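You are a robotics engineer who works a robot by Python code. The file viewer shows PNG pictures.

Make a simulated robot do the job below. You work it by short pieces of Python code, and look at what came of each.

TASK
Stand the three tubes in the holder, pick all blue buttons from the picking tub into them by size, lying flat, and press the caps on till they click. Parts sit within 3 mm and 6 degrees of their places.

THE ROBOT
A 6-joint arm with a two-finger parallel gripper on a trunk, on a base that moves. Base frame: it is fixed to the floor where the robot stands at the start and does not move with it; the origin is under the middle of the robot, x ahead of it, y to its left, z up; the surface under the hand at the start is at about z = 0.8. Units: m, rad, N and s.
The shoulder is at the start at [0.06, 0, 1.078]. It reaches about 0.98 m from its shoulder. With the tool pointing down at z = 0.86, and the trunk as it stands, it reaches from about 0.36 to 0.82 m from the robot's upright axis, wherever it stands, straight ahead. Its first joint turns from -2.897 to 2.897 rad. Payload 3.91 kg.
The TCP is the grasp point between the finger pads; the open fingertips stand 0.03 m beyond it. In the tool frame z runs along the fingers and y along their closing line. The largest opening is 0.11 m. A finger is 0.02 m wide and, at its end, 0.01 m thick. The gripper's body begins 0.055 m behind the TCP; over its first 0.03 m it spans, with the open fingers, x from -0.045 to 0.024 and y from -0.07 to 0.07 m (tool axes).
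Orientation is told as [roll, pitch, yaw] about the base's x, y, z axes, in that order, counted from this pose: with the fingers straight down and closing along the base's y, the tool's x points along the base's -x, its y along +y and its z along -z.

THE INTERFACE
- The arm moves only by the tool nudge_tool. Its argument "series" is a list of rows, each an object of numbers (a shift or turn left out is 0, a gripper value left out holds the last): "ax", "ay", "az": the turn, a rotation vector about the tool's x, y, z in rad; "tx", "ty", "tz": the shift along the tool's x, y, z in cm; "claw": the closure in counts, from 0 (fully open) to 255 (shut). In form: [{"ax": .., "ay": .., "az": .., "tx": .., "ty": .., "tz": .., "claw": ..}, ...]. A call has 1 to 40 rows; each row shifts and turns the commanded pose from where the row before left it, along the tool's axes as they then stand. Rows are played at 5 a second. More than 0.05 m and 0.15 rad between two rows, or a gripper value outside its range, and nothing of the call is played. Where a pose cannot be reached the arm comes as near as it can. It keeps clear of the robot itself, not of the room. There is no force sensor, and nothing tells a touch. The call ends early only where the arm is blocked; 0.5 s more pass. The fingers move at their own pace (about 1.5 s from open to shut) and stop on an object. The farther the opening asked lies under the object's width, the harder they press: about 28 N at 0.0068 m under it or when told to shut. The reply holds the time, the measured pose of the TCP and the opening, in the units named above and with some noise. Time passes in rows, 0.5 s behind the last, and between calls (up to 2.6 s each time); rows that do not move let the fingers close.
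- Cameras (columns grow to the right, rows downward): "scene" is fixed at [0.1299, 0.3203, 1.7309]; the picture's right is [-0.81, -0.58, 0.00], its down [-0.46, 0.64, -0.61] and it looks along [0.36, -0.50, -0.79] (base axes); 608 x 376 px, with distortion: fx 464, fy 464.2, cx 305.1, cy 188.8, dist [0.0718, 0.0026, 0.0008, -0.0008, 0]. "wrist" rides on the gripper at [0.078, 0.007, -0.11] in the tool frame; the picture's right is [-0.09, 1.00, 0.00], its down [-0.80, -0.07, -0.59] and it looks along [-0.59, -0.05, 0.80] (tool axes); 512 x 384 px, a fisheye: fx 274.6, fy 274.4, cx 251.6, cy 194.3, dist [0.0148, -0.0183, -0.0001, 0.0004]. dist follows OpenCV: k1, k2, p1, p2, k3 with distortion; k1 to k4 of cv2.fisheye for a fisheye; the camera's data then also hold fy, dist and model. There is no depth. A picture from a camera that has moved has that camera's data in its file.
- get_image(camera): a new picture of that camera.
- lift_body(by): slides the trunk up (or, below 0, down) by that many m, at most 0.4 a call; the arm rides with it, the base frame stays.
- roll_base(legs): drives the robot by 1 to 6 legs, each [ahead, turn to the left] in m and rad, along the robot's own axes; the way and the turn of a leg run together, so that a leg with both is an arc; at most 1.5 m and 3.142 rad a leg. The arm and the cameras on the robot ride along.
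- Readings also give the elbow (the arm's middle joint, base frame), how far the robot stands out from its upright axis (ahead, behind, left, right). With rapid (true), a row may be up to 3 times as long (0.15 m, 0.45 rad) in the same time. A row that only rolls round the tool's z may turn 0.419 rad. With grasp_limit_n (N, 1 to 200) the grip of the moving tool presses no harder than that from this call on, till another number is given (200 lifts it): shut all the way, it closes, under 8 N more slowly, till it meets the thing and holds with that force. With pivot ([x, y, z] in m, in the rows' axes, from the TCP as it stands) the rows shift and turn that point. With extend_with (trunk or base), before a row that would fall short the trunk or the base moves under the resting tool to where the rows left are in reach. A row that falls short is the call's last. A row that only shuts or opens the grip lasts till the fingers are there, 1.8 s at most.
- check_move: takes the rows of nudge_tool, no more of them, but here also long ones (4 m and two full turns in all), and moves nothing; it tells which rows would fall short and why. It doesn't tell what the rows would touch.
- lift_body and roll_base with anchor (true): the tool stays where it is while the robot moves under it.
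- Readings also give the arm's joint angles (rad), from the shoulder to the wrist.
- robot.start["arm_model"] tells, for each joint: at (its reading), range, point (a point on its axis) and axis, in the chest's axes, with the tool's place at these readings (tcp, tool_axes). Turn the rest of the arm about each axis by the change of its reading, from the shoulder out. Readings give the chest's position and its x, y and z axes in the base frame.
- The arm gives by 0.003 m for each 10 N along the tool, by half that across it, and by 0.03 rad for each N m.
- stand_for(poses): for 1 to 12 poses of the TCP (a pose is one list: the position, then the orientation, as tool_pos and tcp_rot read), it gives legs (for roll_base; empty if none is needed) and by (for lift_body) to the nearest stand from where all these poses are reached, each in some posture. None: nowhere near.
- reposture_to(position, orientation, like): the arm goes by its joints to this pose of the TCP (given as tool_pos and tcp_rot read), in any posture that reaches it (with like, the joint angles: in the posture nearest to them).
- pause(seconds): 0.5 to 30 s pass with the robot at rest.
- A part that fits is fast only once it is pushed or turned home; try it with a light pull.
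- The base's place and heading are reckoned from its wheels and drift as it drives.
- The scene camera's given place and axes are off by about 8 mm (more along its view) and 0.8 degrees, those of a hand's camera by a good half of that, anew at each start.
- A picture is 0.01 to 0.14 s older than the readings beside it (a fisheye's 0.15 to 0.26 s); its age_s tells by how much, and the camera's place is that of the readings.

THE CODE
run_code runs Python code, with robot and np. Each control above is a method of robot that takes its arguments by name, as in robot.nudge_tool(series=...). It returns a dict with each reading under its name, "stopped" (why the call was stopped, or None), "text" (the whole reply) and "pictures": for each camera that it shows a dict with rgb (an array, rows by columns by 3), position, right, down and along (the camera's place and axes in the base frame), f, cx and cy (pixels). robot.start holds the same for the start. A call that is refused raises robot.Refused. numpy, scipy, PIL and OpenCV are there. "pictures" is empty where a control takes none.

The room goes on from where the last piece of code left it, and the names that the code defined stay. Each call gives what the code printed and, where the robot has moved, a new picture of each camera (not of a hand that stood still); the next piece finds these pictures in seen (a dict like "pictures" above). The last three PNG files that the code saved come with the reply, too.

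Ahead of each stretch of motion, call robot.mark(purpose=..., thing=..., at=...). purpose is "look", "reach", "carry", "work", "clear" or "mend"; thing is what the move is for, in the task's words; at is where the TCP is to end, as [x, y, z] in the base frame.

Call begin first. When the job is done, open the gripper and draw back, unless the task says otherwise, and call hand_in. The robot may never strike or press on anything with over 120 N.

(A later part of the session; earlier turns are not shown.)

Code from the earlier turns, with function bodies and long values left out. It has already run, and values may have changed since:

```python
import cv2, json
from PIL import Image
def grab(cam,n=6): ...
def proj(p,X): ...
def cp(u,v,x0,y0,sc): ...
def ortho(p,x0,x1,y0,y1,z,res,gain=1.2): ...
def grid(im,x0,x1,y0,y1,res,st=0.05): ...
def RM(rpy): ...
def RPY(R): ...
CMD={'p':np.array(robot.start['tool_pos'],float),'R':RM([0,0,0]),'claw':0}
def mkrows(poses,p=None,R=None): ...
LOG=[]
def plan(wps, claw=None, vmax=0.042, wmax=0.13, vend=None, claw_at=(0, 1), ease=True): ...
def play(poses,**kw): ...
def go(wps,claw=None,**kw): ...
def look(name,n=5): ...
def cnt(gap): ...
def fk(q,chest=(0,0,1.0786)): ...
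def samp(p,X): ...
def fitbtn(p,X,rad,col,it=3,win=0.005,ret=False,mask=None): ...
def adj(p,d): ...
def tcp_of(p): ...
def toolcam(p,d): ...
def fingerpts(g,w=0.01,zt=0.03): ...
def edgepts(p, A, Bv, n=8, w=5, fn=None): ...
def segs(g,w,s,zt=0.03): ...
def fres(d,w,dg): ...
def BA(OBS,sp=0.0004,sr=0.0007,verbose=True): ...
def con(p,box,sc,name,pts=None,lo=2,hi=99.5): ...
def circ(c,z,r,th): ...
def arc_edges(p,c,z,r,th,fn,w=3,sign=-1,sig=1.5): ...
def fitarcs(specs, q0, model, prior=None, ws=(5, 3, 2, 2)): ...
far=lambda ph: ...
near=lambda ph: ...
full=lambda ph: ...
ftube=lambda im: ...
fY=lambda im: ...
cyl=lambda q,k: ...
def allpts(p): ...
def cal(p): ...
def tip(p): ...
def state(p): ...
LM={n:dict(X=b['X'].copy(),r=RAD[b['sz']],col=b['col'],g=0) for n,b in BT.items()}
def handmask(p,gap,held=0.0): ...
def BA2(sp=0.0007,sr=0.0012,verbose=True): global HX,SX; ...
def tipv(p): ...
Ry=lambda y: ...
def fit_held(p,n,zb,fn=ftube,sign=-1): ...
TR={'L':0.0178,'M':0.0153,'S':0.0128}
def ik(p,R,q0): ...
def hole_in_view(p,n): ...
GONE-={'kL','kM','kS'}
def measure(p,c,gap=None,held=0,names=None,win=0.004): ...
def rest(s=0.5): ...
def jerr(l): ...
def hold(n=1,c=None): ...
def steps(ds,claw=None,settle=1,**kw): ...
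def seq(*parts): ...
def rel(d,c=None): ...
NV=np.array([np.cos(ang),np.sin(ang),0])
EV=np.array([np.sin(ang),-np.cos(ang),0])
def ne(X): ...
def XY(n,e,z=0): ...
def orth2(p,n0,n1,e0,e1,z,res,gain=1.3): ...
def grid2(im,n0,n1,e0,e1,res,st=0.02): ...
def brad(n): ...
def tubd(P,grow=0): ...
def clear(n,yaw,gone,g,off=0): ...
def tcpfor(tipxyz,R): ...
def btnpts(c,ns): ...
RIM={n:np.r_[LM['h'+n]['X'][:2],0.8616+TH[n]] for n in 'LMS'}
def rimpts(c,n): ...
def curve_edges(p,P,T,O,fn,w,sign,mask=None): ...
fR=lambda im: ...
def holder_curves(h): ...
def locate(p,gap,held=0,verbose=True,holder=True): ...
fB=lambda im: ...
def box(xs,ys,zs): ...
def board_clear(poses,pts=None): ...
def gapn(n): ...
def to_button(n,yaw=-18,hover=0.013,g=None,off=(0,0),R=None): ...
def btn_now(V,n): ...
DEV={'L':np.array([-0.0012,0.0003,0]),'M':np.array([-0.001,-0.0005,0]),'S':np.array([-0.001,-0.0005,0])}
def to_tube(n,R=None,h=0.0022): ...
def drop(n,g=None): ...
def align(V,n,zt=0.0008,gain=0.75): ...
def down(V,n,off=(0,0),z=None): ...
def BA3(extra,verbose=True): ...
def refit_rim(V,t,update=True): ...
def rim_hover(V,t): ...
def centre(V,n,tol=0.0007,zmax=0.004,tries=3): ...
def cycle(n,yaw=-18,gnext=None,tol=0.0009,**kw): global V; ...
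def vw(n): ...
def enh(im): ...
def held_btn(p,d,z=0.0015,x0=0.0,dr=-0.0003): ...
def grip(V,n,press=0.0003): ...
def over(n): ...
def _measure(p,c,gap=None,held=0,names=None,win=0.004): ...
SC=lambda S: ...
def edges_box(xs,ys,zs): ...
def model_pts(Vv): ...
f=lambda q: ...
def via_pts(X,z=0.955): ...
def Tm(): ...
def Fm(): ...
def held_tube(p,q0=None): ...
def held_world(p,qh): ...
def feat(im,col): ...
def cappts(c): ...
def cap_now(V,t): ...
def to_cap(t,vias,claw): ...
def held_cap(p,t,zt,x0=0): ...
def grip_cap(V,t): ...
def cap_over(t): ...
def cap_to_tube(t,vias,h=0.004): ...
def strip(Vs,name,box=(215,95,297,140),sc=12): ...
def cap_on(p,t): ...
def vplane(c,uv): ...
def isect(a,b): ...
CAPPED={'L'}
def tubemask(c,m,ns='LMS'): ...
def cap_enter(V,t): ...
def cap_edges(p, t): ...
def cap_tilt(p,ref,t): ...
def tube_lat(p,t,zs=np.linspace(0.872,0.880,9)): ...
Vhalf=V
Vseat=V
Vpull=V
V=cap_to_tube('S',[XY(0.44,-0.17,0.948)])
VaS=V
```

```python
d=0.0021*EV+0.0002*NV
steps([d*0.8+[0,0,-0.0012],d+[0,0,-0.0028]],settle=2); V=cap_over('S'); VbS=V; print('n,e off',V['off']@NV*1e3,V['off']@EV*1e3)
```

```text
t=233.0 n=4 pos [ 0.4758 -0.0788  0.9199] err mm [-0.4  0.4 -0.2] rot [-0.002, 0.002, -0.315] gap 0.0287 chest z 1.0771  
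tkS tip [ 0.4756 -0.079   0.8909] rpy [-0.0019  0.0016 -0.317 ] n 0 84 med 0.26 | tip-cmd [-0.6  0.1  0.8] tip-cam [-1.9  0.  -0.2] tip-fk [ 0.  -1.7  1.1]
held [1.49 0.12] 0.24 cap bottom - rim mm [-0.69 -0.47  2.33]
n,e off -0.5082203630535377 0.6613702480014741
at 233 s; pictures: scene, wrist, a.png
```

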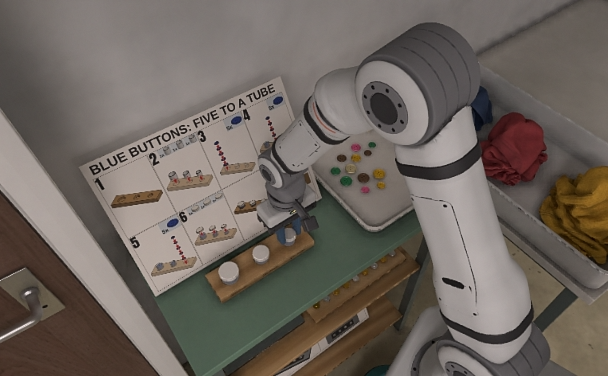

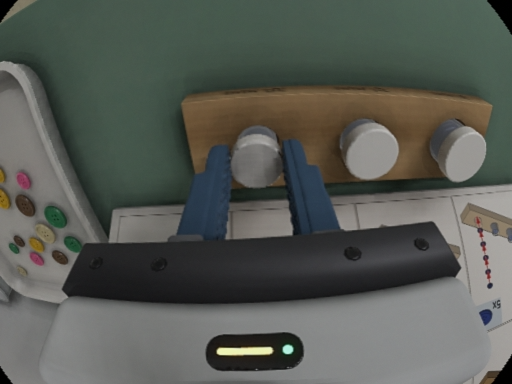

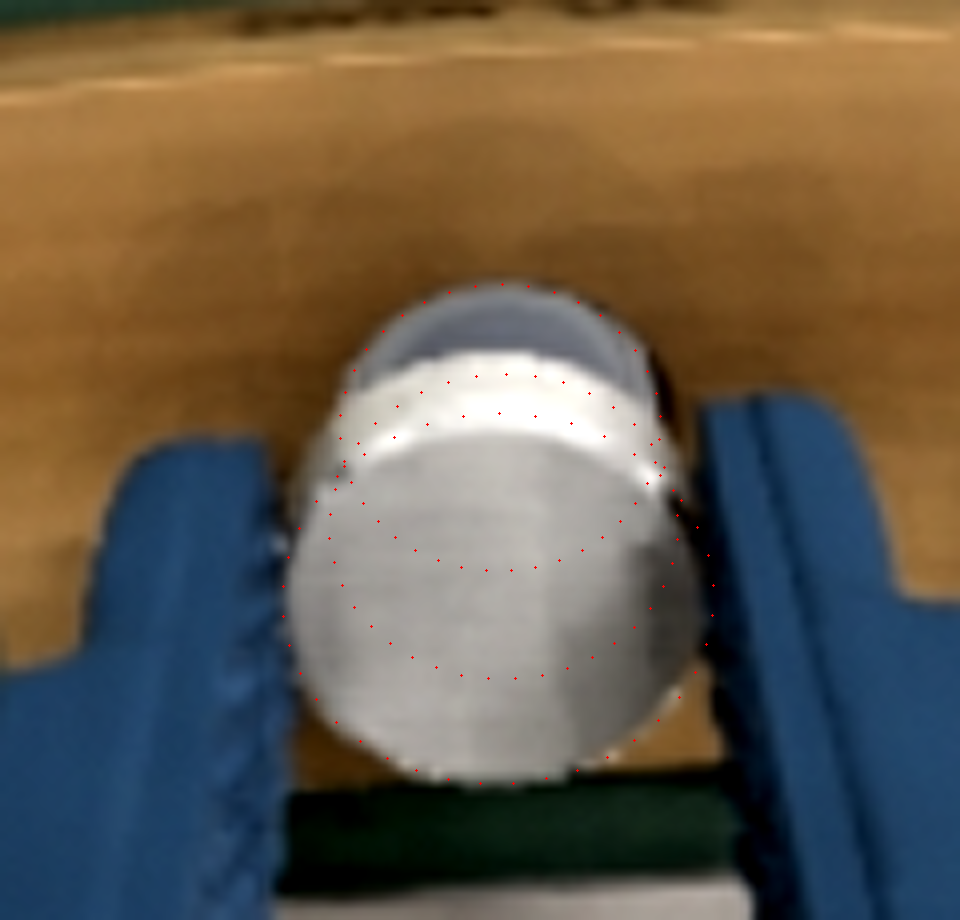

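```python
print(tube_lat(VaS,'S'), tube_lat(VbS,'S'))
for k in range(2):
    V=cap_over('S'); print('n,e off',V['off']@NV*1e3,V['off']@EV*1e3, tube_lat(V,'S'))
```

```text
tkS right wall out [0.52 0.49 0.46 0.44 0.41 0.39 0.37 0.34 0.36] left wall out [1.55 1.66 1.65 0.46 0.85 1.06 1.33 1.4  1.48]
tkS right wall out [ 0.81  0.88  0.43  0.06  0.01 -0.12 -1.02 -1.08 -1.1 ] left wall out [-0.27 -0.24 -0.17  0.07  0.22  0.24  0.36  0.7  -1.17]
0.4945851586437242 0.03147107674440766
tkS tip [ 0.4756 -0.079   0.8909] rpy [-0.0019  0.0016 -0.317 ] n 0 84 med 0.27 | tip-cmd [-0.6  0.1  0.8] tip-cam [-1.9  0.  -0.2] tip-fk [ 0.  -1.7  1.1]
held [1.63 0.28] 0.34 cap bottom - rim mm [-0.68 -0.47  2.33]
tkS right wall out [ 0.83  0.9   1.19  0.   -0.14 -0.15 -1.01 -1.09 -1.07] left wall out [-0.27 -0.26 -0.17  0.06  0.2   0.21  0.29  0.68 -1.15]
n,e off -0.5031065924407476 0.6586645307810636 0.10014475175654007
tkS tip [ 0.4757 -0.079   0.8909] rpy [-0.0019  0.0016 -0.317 ] n 0 84 med 0.25 | tip-cmd [-0.6  0.1  0.8] tip-cam [-1.9  0.  -0.2] tip-fk [ 0.  -1.7  1.1]
held [1.6  0.22] 0.34 cap bottom - rim mm [-0.67 -0.47  2.32]
tkS right wall out [ 0.78  0.91  1.18  0.07 -0.05 -0.08 -1.08 -1.16 -1.12] left wall out [-0.27 -0.25 -0.19  0.07  0.2   0.22  0.31  0.7  -1.2 ]
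n,e off -0.4930179130375448 0.6575835073279509 0.05660220812837532
at 233 s; pictures: a.png
```

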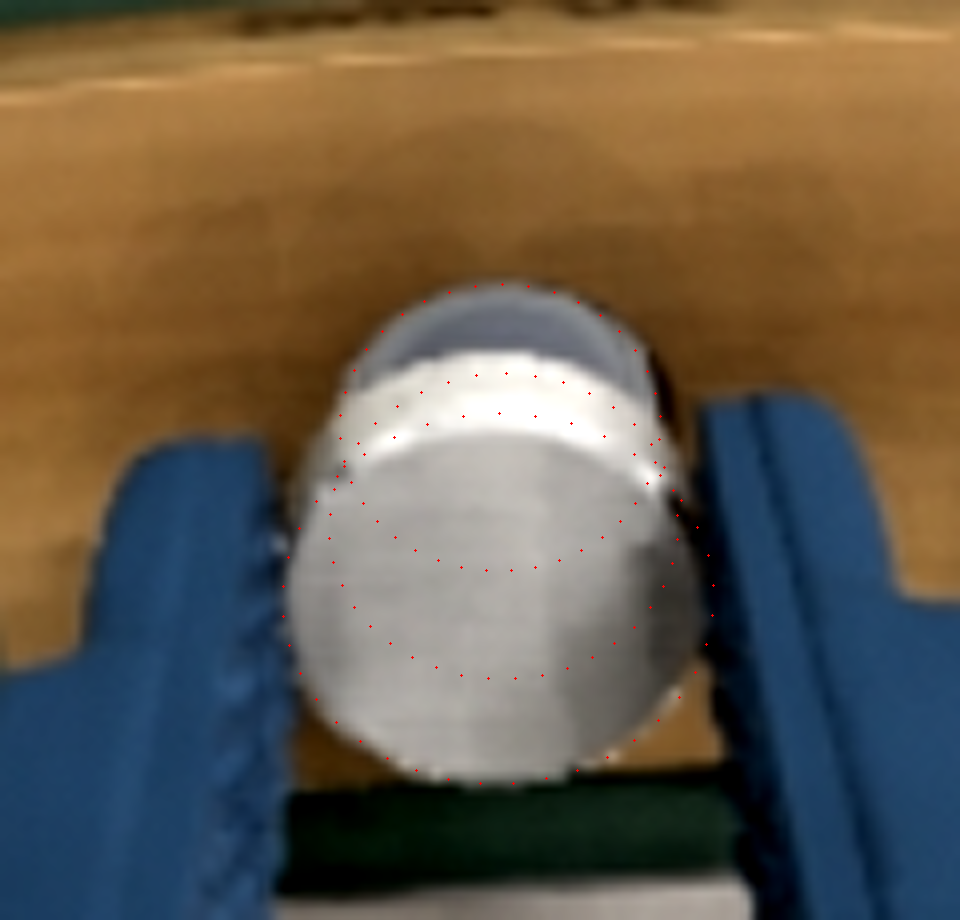

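```python
robot.mark(purpose='work',thing='small cap',at=(CMD['p']+[0,0,-0.0023-0.0082]).tolist())
d=-0.0005*EV
steps([d+[0,0,-0.0008],d+[0,0,-0.0028],d+[0,0,-0.005]],settle=2); V=cap_over('S'); VcS=V; print('n,e off',V['off']@NV*1e3,V['off']@EV*1e3); cap_tilt(V,VbS,'S')
```

```text
t=234.2 n=5 pos [ 0.4748 -0.0777  0.9152] err mm [-1.6  1.   0.1] rot [-0.002, 0.001, -0.315] gap 0.0287 chest z 1.0771  
tkS tip [ 0.4749 -0.0785  0.8857] rpy [-0.0021  0.0003 -0.3162] n 0 83 med 0.26 | tip-cmd [-1.5  0.2  0.6] tip-cam [-1.8  0.7 -0.2] tip-fk [-0.  -1.3  1.2]
held [1.66 0.25] 0.3 cap bottom - rim mm [-1.45  0.06 -2.87]
n,e off -1.398445339315396 0.39024572124047974
edges px [ 0.   -0.04  0.06] tilt deg -0.2 dx,dz [-0.01  0.01] res [ 0.1 -0.  -0.   0. ] bottom centre [ 1.44  0.   -1.96]
at 234 s; pictures: scene, wrist, a.png
```

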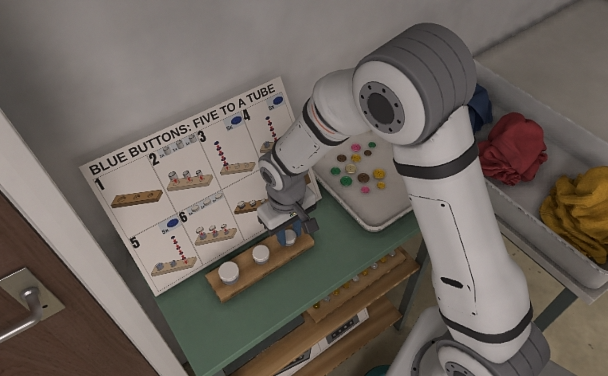

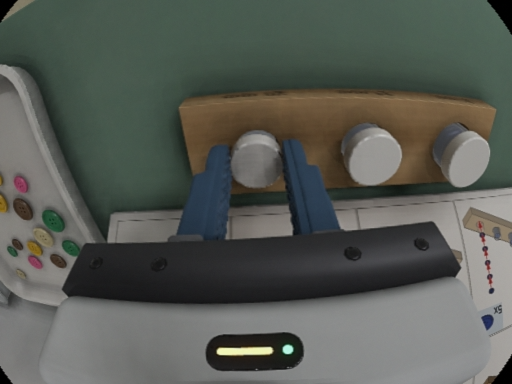

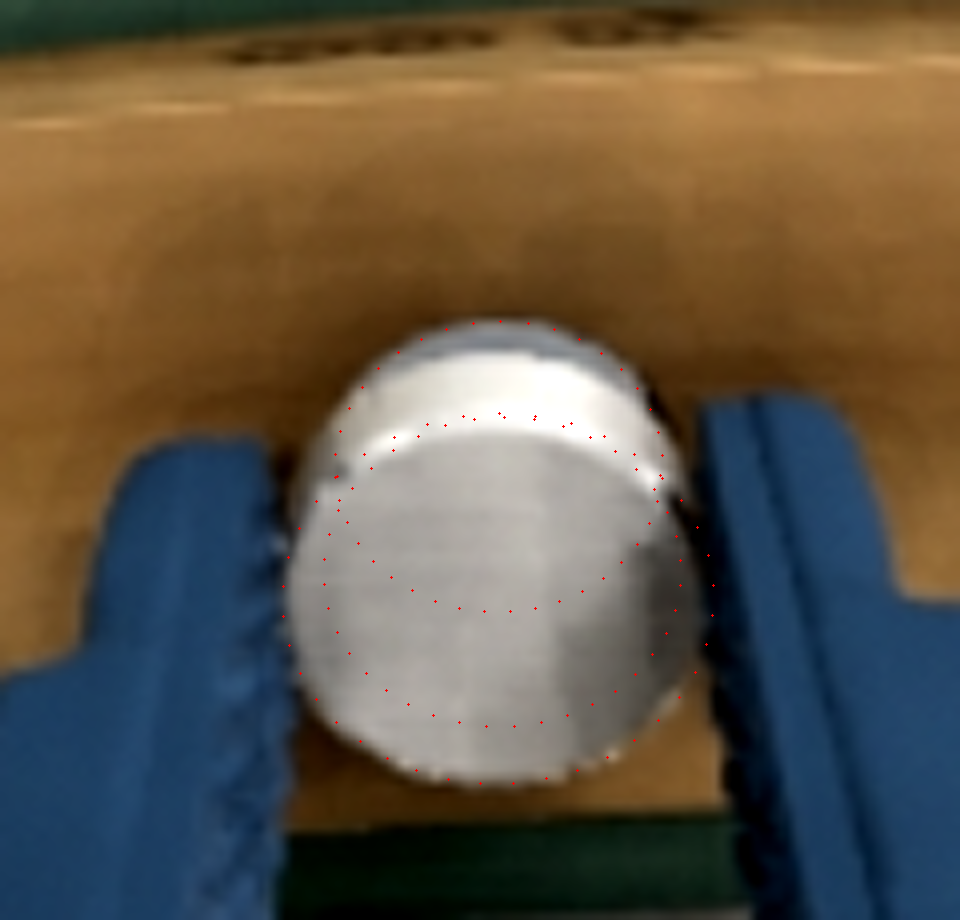

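```python
d=0.0008*NV
steps([d*0.7+[0,0,-0.0025],d+[0,0,-0.005],d+[0,0,-0.0078]],settle=2); V=cap_over('S'); VdS=V; print('n,e off',V['off']@NV*1e3,V['off']@EV*1e3); cap_tilt(V,VbS,'S')
```

```text
t=235.3 n=5 pos [ 0.4762 -0.0789  0.9092] err mm [-0.9  0.   1.9] rot [0.0, 0.001, -0.316] gap 0.0287 chest z 1.0783  
tkS tip [ 0.4764 -0.079   0.8807] rpy [-0.0013 -0.0001 -0.3163] n 0 85 med 0.25 | tip-cmd [-0.8 -0.   3.4] tip-cam [0.1 1.1 0.1] tip-fk [ 1.3 -0.7 -0.1]
held [1.59 0.19] 0.24 cap bottom - rim mm [ 0.04 -0.43 -7.92]
n,e off 0.1702351510346935 0.3993590610317418
edges px [-0.13 -0.01  0.  ] tilt deg 0.1 dx,dz [-0.07  0.07] res [ 0.4 -0.2 -0.3  0.2] bottom centre [ 1.33  0.   -1.9 ]
at 235 s; pictures: scene, wrist, a.png
```

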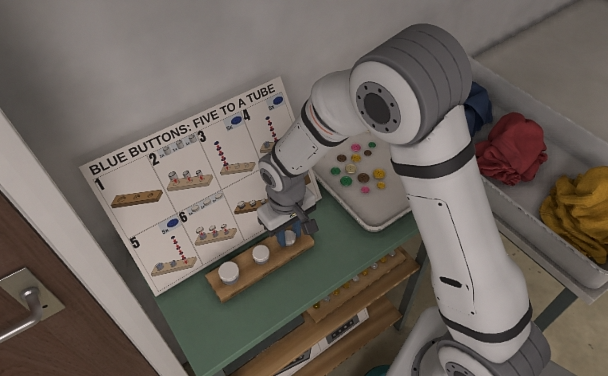

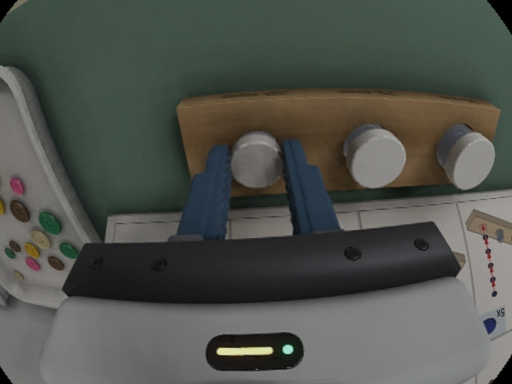

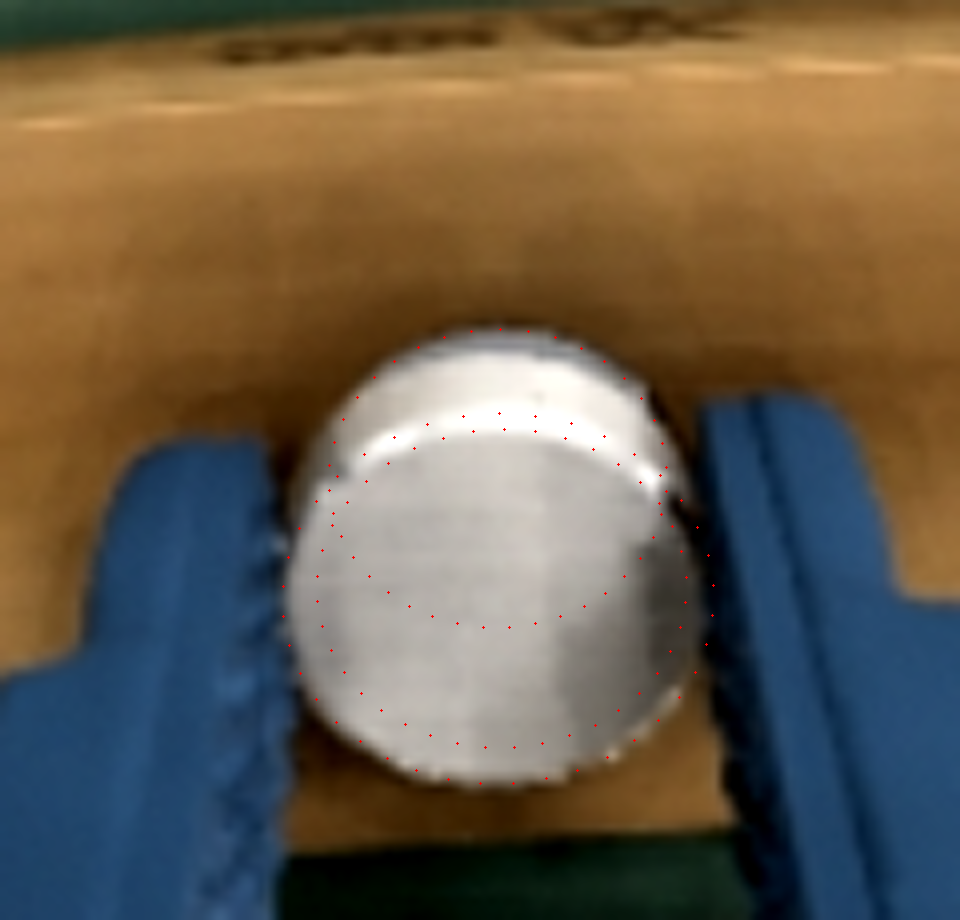

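```python
steps([[0,0,-0.0035],[0,0,-0.007]],settle=2); V=cap_over('S'); VeS=V; print('n,e off',V['off']@NV*1e3,V['off']@EV*1e3); cap_tilt(V,VbS,'S')
```

```text
t=236.2 n=4 pos [ 0.4771 -0.0781  0.9094] err mm [-0.   0.8  9.1] rot [-0.001, -0.007, -0.316] gap 0.0287 chest z 1.078  
tkS tip [ 0.4764 -0.0789  0.8802] rpy [-0.0019 -0.0074 -0.3174] n 0 85 med 0.23 | tip-cmd [-0.7  0.   9.9] tip-cam [-0.7  0.4  0.4] tip-fk [ 0.1 -0.3  1.2]
held [1.7  0.21] 0.22 cap bottom - rim mm [ 0.1  -0.39 -8.37]
n,e off 0.21614967326429568 0.33839447637768605
edges px [0.35 0.32 0.2 ] tilt deg 0.1 dx,dz [ 0.21 -0.04] res [-0.3  0.1  0.2 -0.1] bottom centre [ 1.6   0.   -2.01]
at 236 s; pictures: scene, wrist, a.png
```

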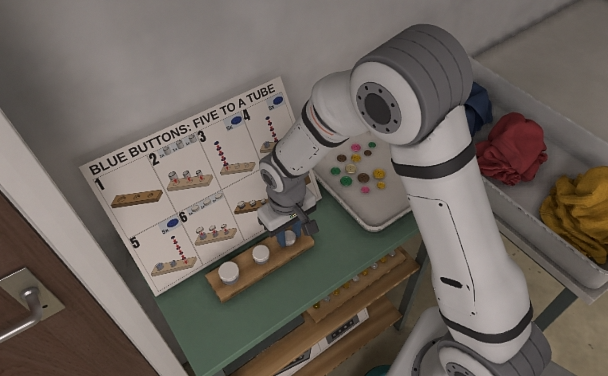

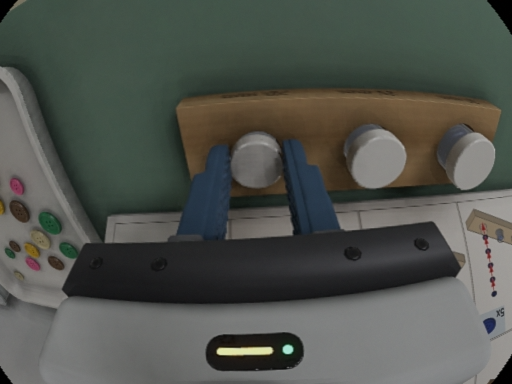

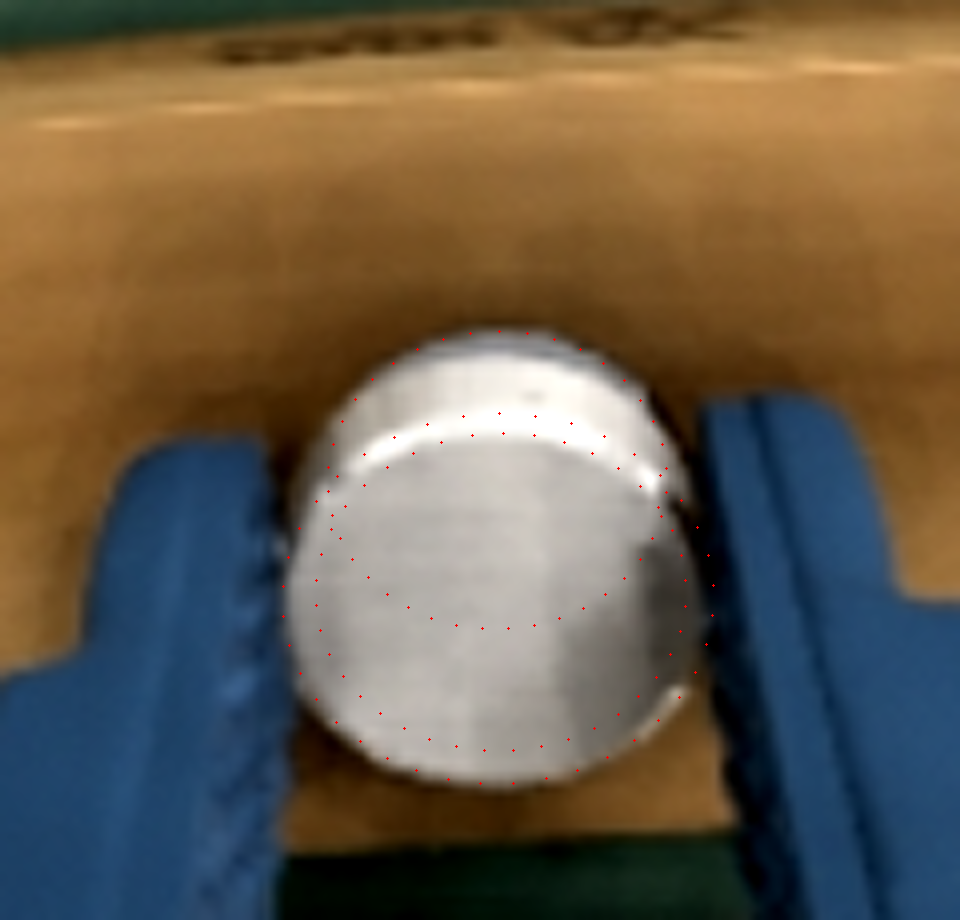

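```python
robot.mark(purpose='work',thing='small cap',at=(CMD['p']+[0,0,0.0145]).tolist())
steps([[0,0,0.0055],[0,0,0.0102],[0,0,0.0145]],settle=2); V=cap_over('S'); VfS=V; print('n,e off',V['off']@NV*1e3,V['off']@EV*1e3); strip([VbS,VcS,VeS,V],'b.png',(220,118,294,142))
```

```text
t=237.3 n=5 pos [ 0.4765 -0.0782  0.915 ] err mm [-0.6  0.7  0.2] rot [-0.002, 0.003, -0.316] gap 0.0287 chest z 1.0767  
tkS tip [ 0.4765 -0.0789  0.8849] rpy [-0.0032  0.0015 -0.3171] n 0 83 med 0.28 | tip-cmd [-0.7  0.   0.1] tip-cam [-1.6  0.1  0.7] tip-fk [0.4 0.5 1. ]
held [1.93 0.15] 0.24 cap bottom - rim mm [ 0.16 -0.36 -3.71]
n,e off 0.26065616594914415 0.2986709760418046
at 237 s; pictures: scene, wrist, a.png, b.png
```

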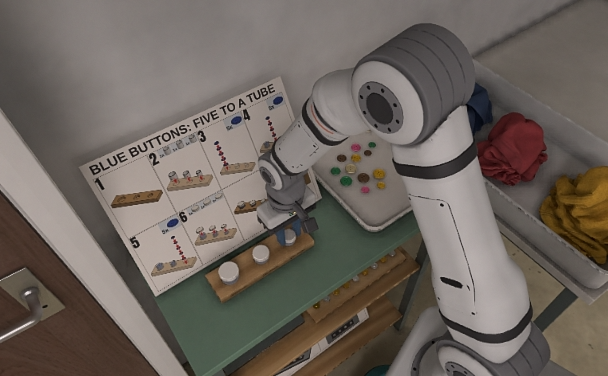

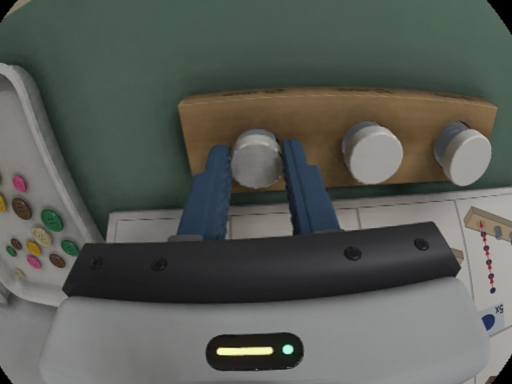

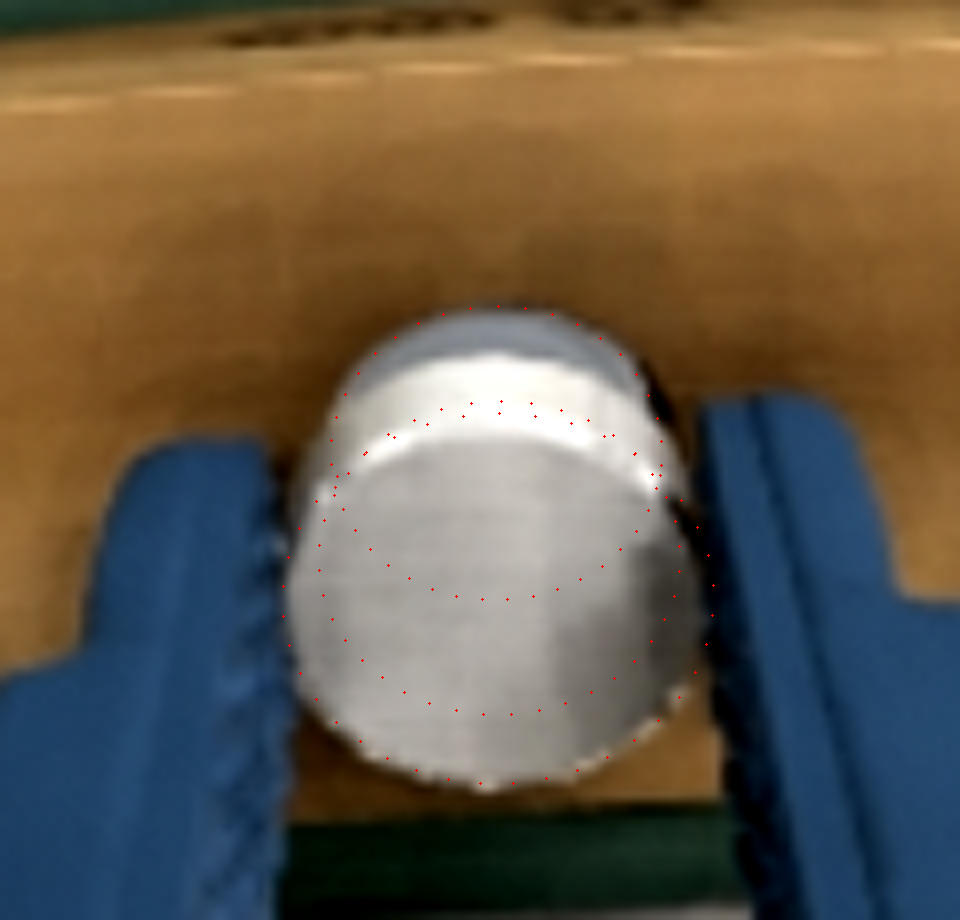

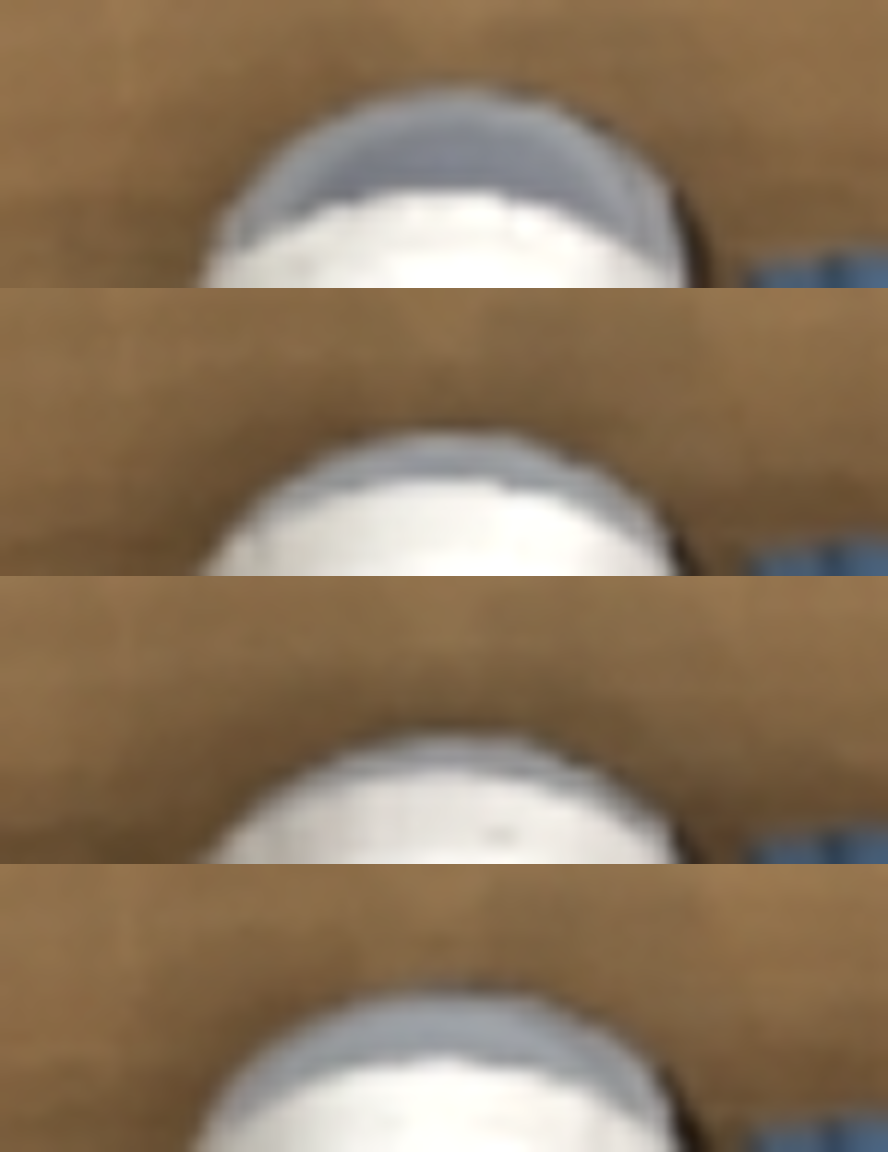

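```python
for nm,P in (('above',VbS),('entered',VcS),('pressed',VeS),('pulled',VfS)):
    a=P['rgb'][122:137,254:261].astype(float).mean(1)
    print(nm,'lum',np.round(a.mean(1)).astype(int)); print('   B-G',np.round(a[:,2]-a[:,1],1))
print('medium')
for nm,P in (('half',Vhalf),('seat',Vseat),('pull',Vpull)):
    a=P['rgb'][119:134,254:261].astype(float).mean(1)
    print(nm,'lum',np.round(a.mean(1)).astype(int)); print('   B-G',np.round(a[:,2]-a[:,1],1))
```

```text
above lum [ 62  62  61  71  83  88  83  79  80  79  77  86 128 145 147]
   B-G [-20.7 -19.4 -15.2  -8.2  -1.8   1.9   3.2   3.9   4.9   5.6   4.9   2.5  -1.4  -3.9  -4.5]
entered lum [ 62  61  58  56  54  52  50  50  77  91  89  93 126 140 144]
   B-G [-20.3 -19.9 -19.4 -18.9 -18.4 -17.7 -16.  -11.5  -5.1   0.5   2.5   1.4  -1.2  -2.9  -3.5]
pressed lum [ 64  64  60  58  55  53  51  48  46  65  84  90 109 127 133]
   B-G [-20.8 -20.7 -20.  -19.1 -18.1 -17.7 -17.1 -15.6 -12.   -6.   -0.7   1.1  -0.3  -2.4  -3.5]
pulled lum [ 63  61  59  59  59  56  59  79  92  96  94  96 117 142 150]
   B-G [-20.9 -20.6 -20.  -19.3 -17.5 -13.1  -6.7  -0.9   2.2   3.1   3.    1.9   0.2  -1.7  -3.2]
medium
half lum [ 61  60  69  83  83  79  78  80  83  87  84 111 140 157 157]
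   B-G [-20.6 -17.   -9.9  -2.4   2.7   5.1   6.6   8.5  10.3  10.5   7.5   2.8  -1.2  -3.1  -3.6]
seat lum [ 66  64  63  61  63  77  84  83  80  81  80  84 118 149 152]
   B-G [-22.3 -22.  -21.4 -19.7 -14.7  -6.9  -0.4   3.1   4.7   5.9   6.9   6.2   2.5  -1.4  -3.3]
pull lum [ 62  61  59  65  96  97  93  87  86  91  84  85 121 154 158]
   B-G [-20.8 -18.3 -12.8  -5.5   0.4   3.9   6.1   8.4  10.5  11.7  11.6   8.8   3.5  -1.6  -4. ]
at 237 s; pictures: none, as the robot has not moved
```

```python
Vq=look('pullS',12); locate(Vq,LOG[-1]['finger_gap'],0.004,verbose=False)
outs=[]
for P in (VbS,VcS,Vq):
    c=P['c']; g=np.stack(np.meshgrid(np.linspace(-0.018,0.018,720),np.linspace(-0.017,0.0,340)),-1)
    X=np.r_[RIM['S'][:2],0.8699]+(-g[...,:1])*EV+g[...,1:]*NV
    uv=proj(c,X.reshape(-1,3)).reshape(340,720,2).astype(np.float32)
    im=cv2.remap(P['rgb'].astype(np.float32),uv[...,0],uv[...,1],cv2.INTER_CUBIC)
    outs.append(np.clip((im-50)*4,0,255).astype(np.uint8))
Image.fromarray(np.vstack(outs)).save('b.png')
```

```text
at 237 s; pictures: b.png
```

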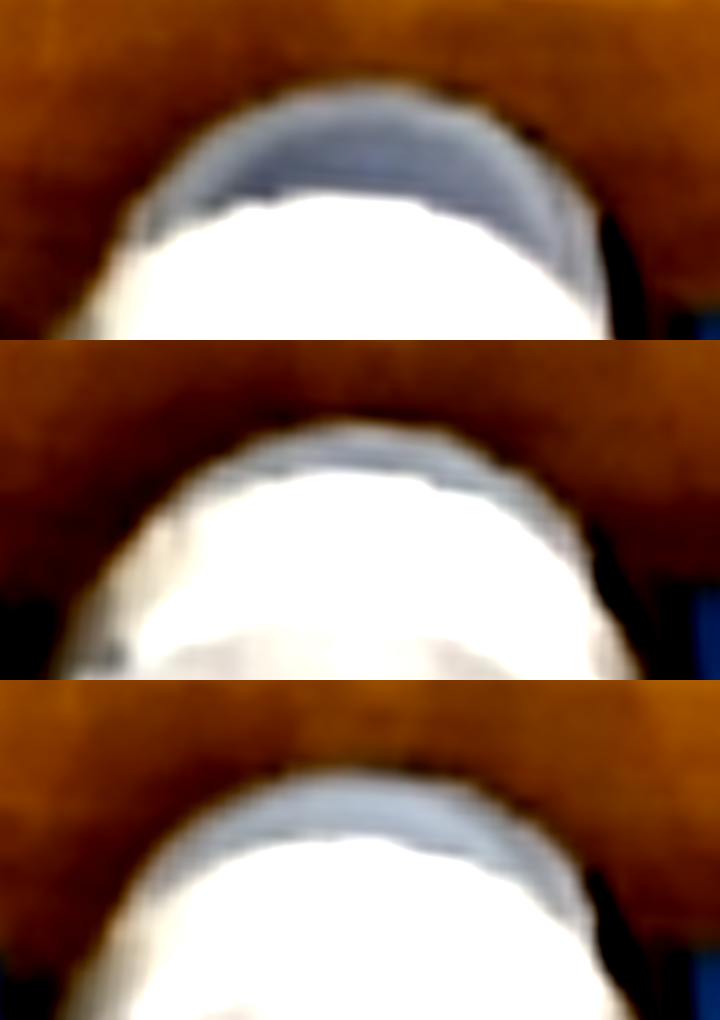

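```python
robot.mark(purpose='work',thing='small cap',at=(CMD['p']+[0,0,-0.0065]).tolist())
steps([[0,0,-0.0035],[0,0,-0.0065]],settle=2); V=cap_over('S'); print(V['dev']*1e3,'n,e off',V['off']@NV*1e3,V['off']@EV*1e3)
if V['off'][2]<-0.0077:
    robot.mark(purpose='clear',thing='small cap',at=(CMD['p']+[0,0,0.002]).tolist())
    r=play(seq(lambda:rel([0,0,0.002],cnt(0.042)),lambda:hold(1)))
    GONE.add('kS'); V=look('rkS'); locate(V,r['finger_gap'],0.004); CAPPED.add('S')
    for t in 'SML': cap_on(V,t)
    strip([VeS,VfS,V],'b.png',(220,118,294,142))
```

```text
t=238.2 n=4 pos [ 0.4769 -0.0781  0.9091] err mm [-0.2  0.8  0.8] rot [0.0, 0.0, -0.315] gap 0.0287 chest z 1.0769  
tkS tip [ 0.4766 -0.0791  0.8804] rpy [ 0.0006 -0.0014 -0.3156] n 0 85 med 0.27 | tip-cmd [-0.6 -0.2  2.1] tip-cam [-1.3 -0.7 -0.2] tip-fk [ 1.1 -0.6  1.4]
held [1.89 0.1 ] 0.21 cap bottom - rim mm [ 0.25 -0.59 -8.16]
[-0.563  -0.2043  2.1388] n,e off 0.4206234337257009 0.4807389859849856
t=238.9 n=2 pos [ 0.4753 -0.0794  0.9086] err mm [-1.8 -0.5 -1.7] rot [0.0, 0.0, -0.315] gap 0.0417 chest z 1.0768  
rkS tip [ 0.4757 -0.0797  0.8803] rpy [-0.0006 -0.002  -0.3162] n 0 77 med 0.33 | tip-cmd [-1.5 -0.8  0. ] tip-cam [-2.  -0.6  0.2] tip-fk [ 0.1 -0.5  0.8]
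cap S vs hole [-0.73 -0.11] 0.15
cap M vs hole [-0.72  0.03] 0.13
cap L vs hole [ 0.27 -0.34] 0.11
at 239 s; pictures: scene, wrist, a.png, b.png
```

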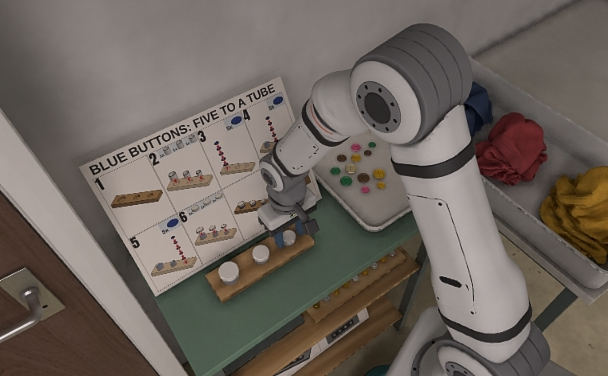

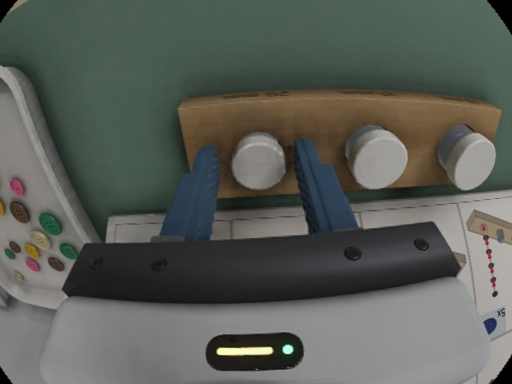

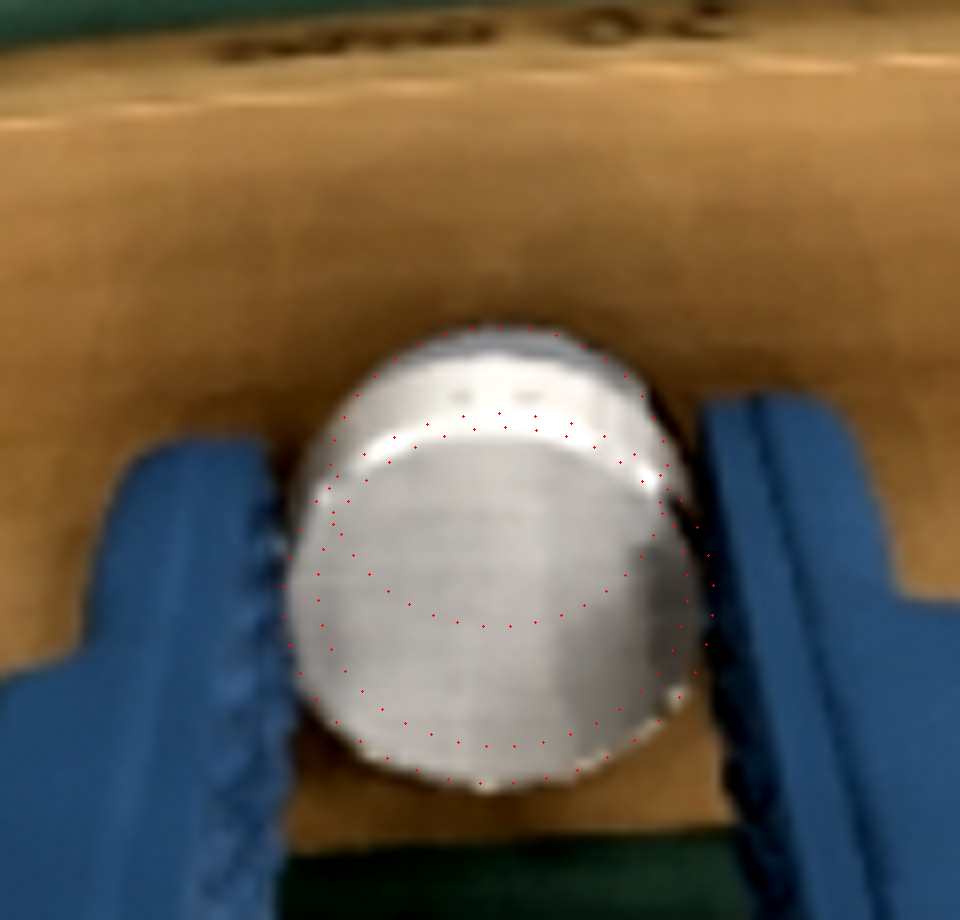

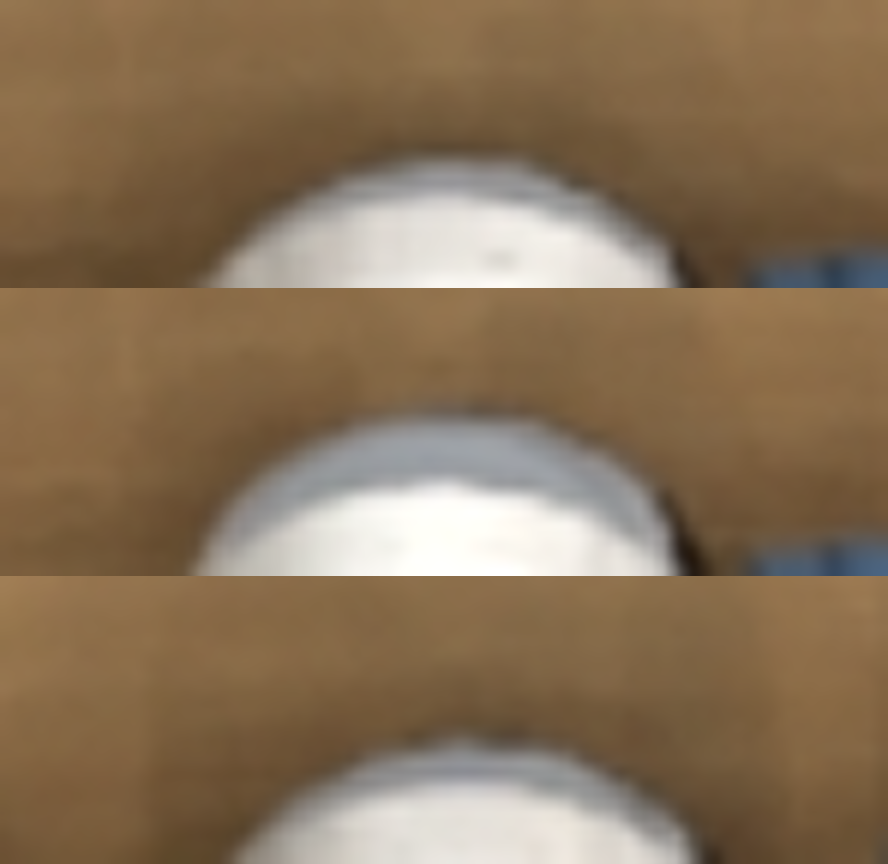

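```python
p0=CMD['p'].copy(); R=CMD['R']; end=p0+[0,0,0.15]-0.02*NV
robot.mark(purpose='clear',thing='capped tubes',at=end.tolist())
ps=seq(lambda:plan([(p0+[0,0,0.03],R),(end,R)],claw=0,claw_at=(0.25,1),vmax=0.036),lambda:hold(2)); bc=board_clear(ps); print(bc); assert min(bc)>0.005
r=play(ps)
V=look('final',8); S=grab('scene',8)
Image.fromarray(cv2.resize(np.clip(V['rgb']*1.5,0,255).astype(np.uint8),None,fx=2.6,fy=2.6,interpolation=cv2.INTER_CUBIC)).save('a.png')
Image.fromarray(cv2.resize(np.clip(S['rgb'][120:340,180:440]*1.4,0,255).astype(np.uint8),None,fx=5,fy=5,interpolation=cv2.INTER_CUBIC)).save('b.png')
Image.fromarray(np.vstack([cv2.resize(np.clip(robot.start['pictures']['scene']['rgb'],0,255).astype(np.uint8),None,fx=1.6,fy=1.6),cv2.resize(np.clip(S['rgb'],0,255).astype(np.uint8),None,fx=1.6,fy=1.6)])).save('c.png')
```

```text
(np.float64(0.05453511182278815), np.float64(0.19034177636043126))
t=240.6 n=8 pos [ 0.455  -0.0716  1.0605] err mm [-3.1  1.1  0.2] rot [0.0, -0.005, -0.314] gap 0.1102 chest z 1.0768
at 241 s; pictures: scene, wrist, a.png, b.png, c.png
```

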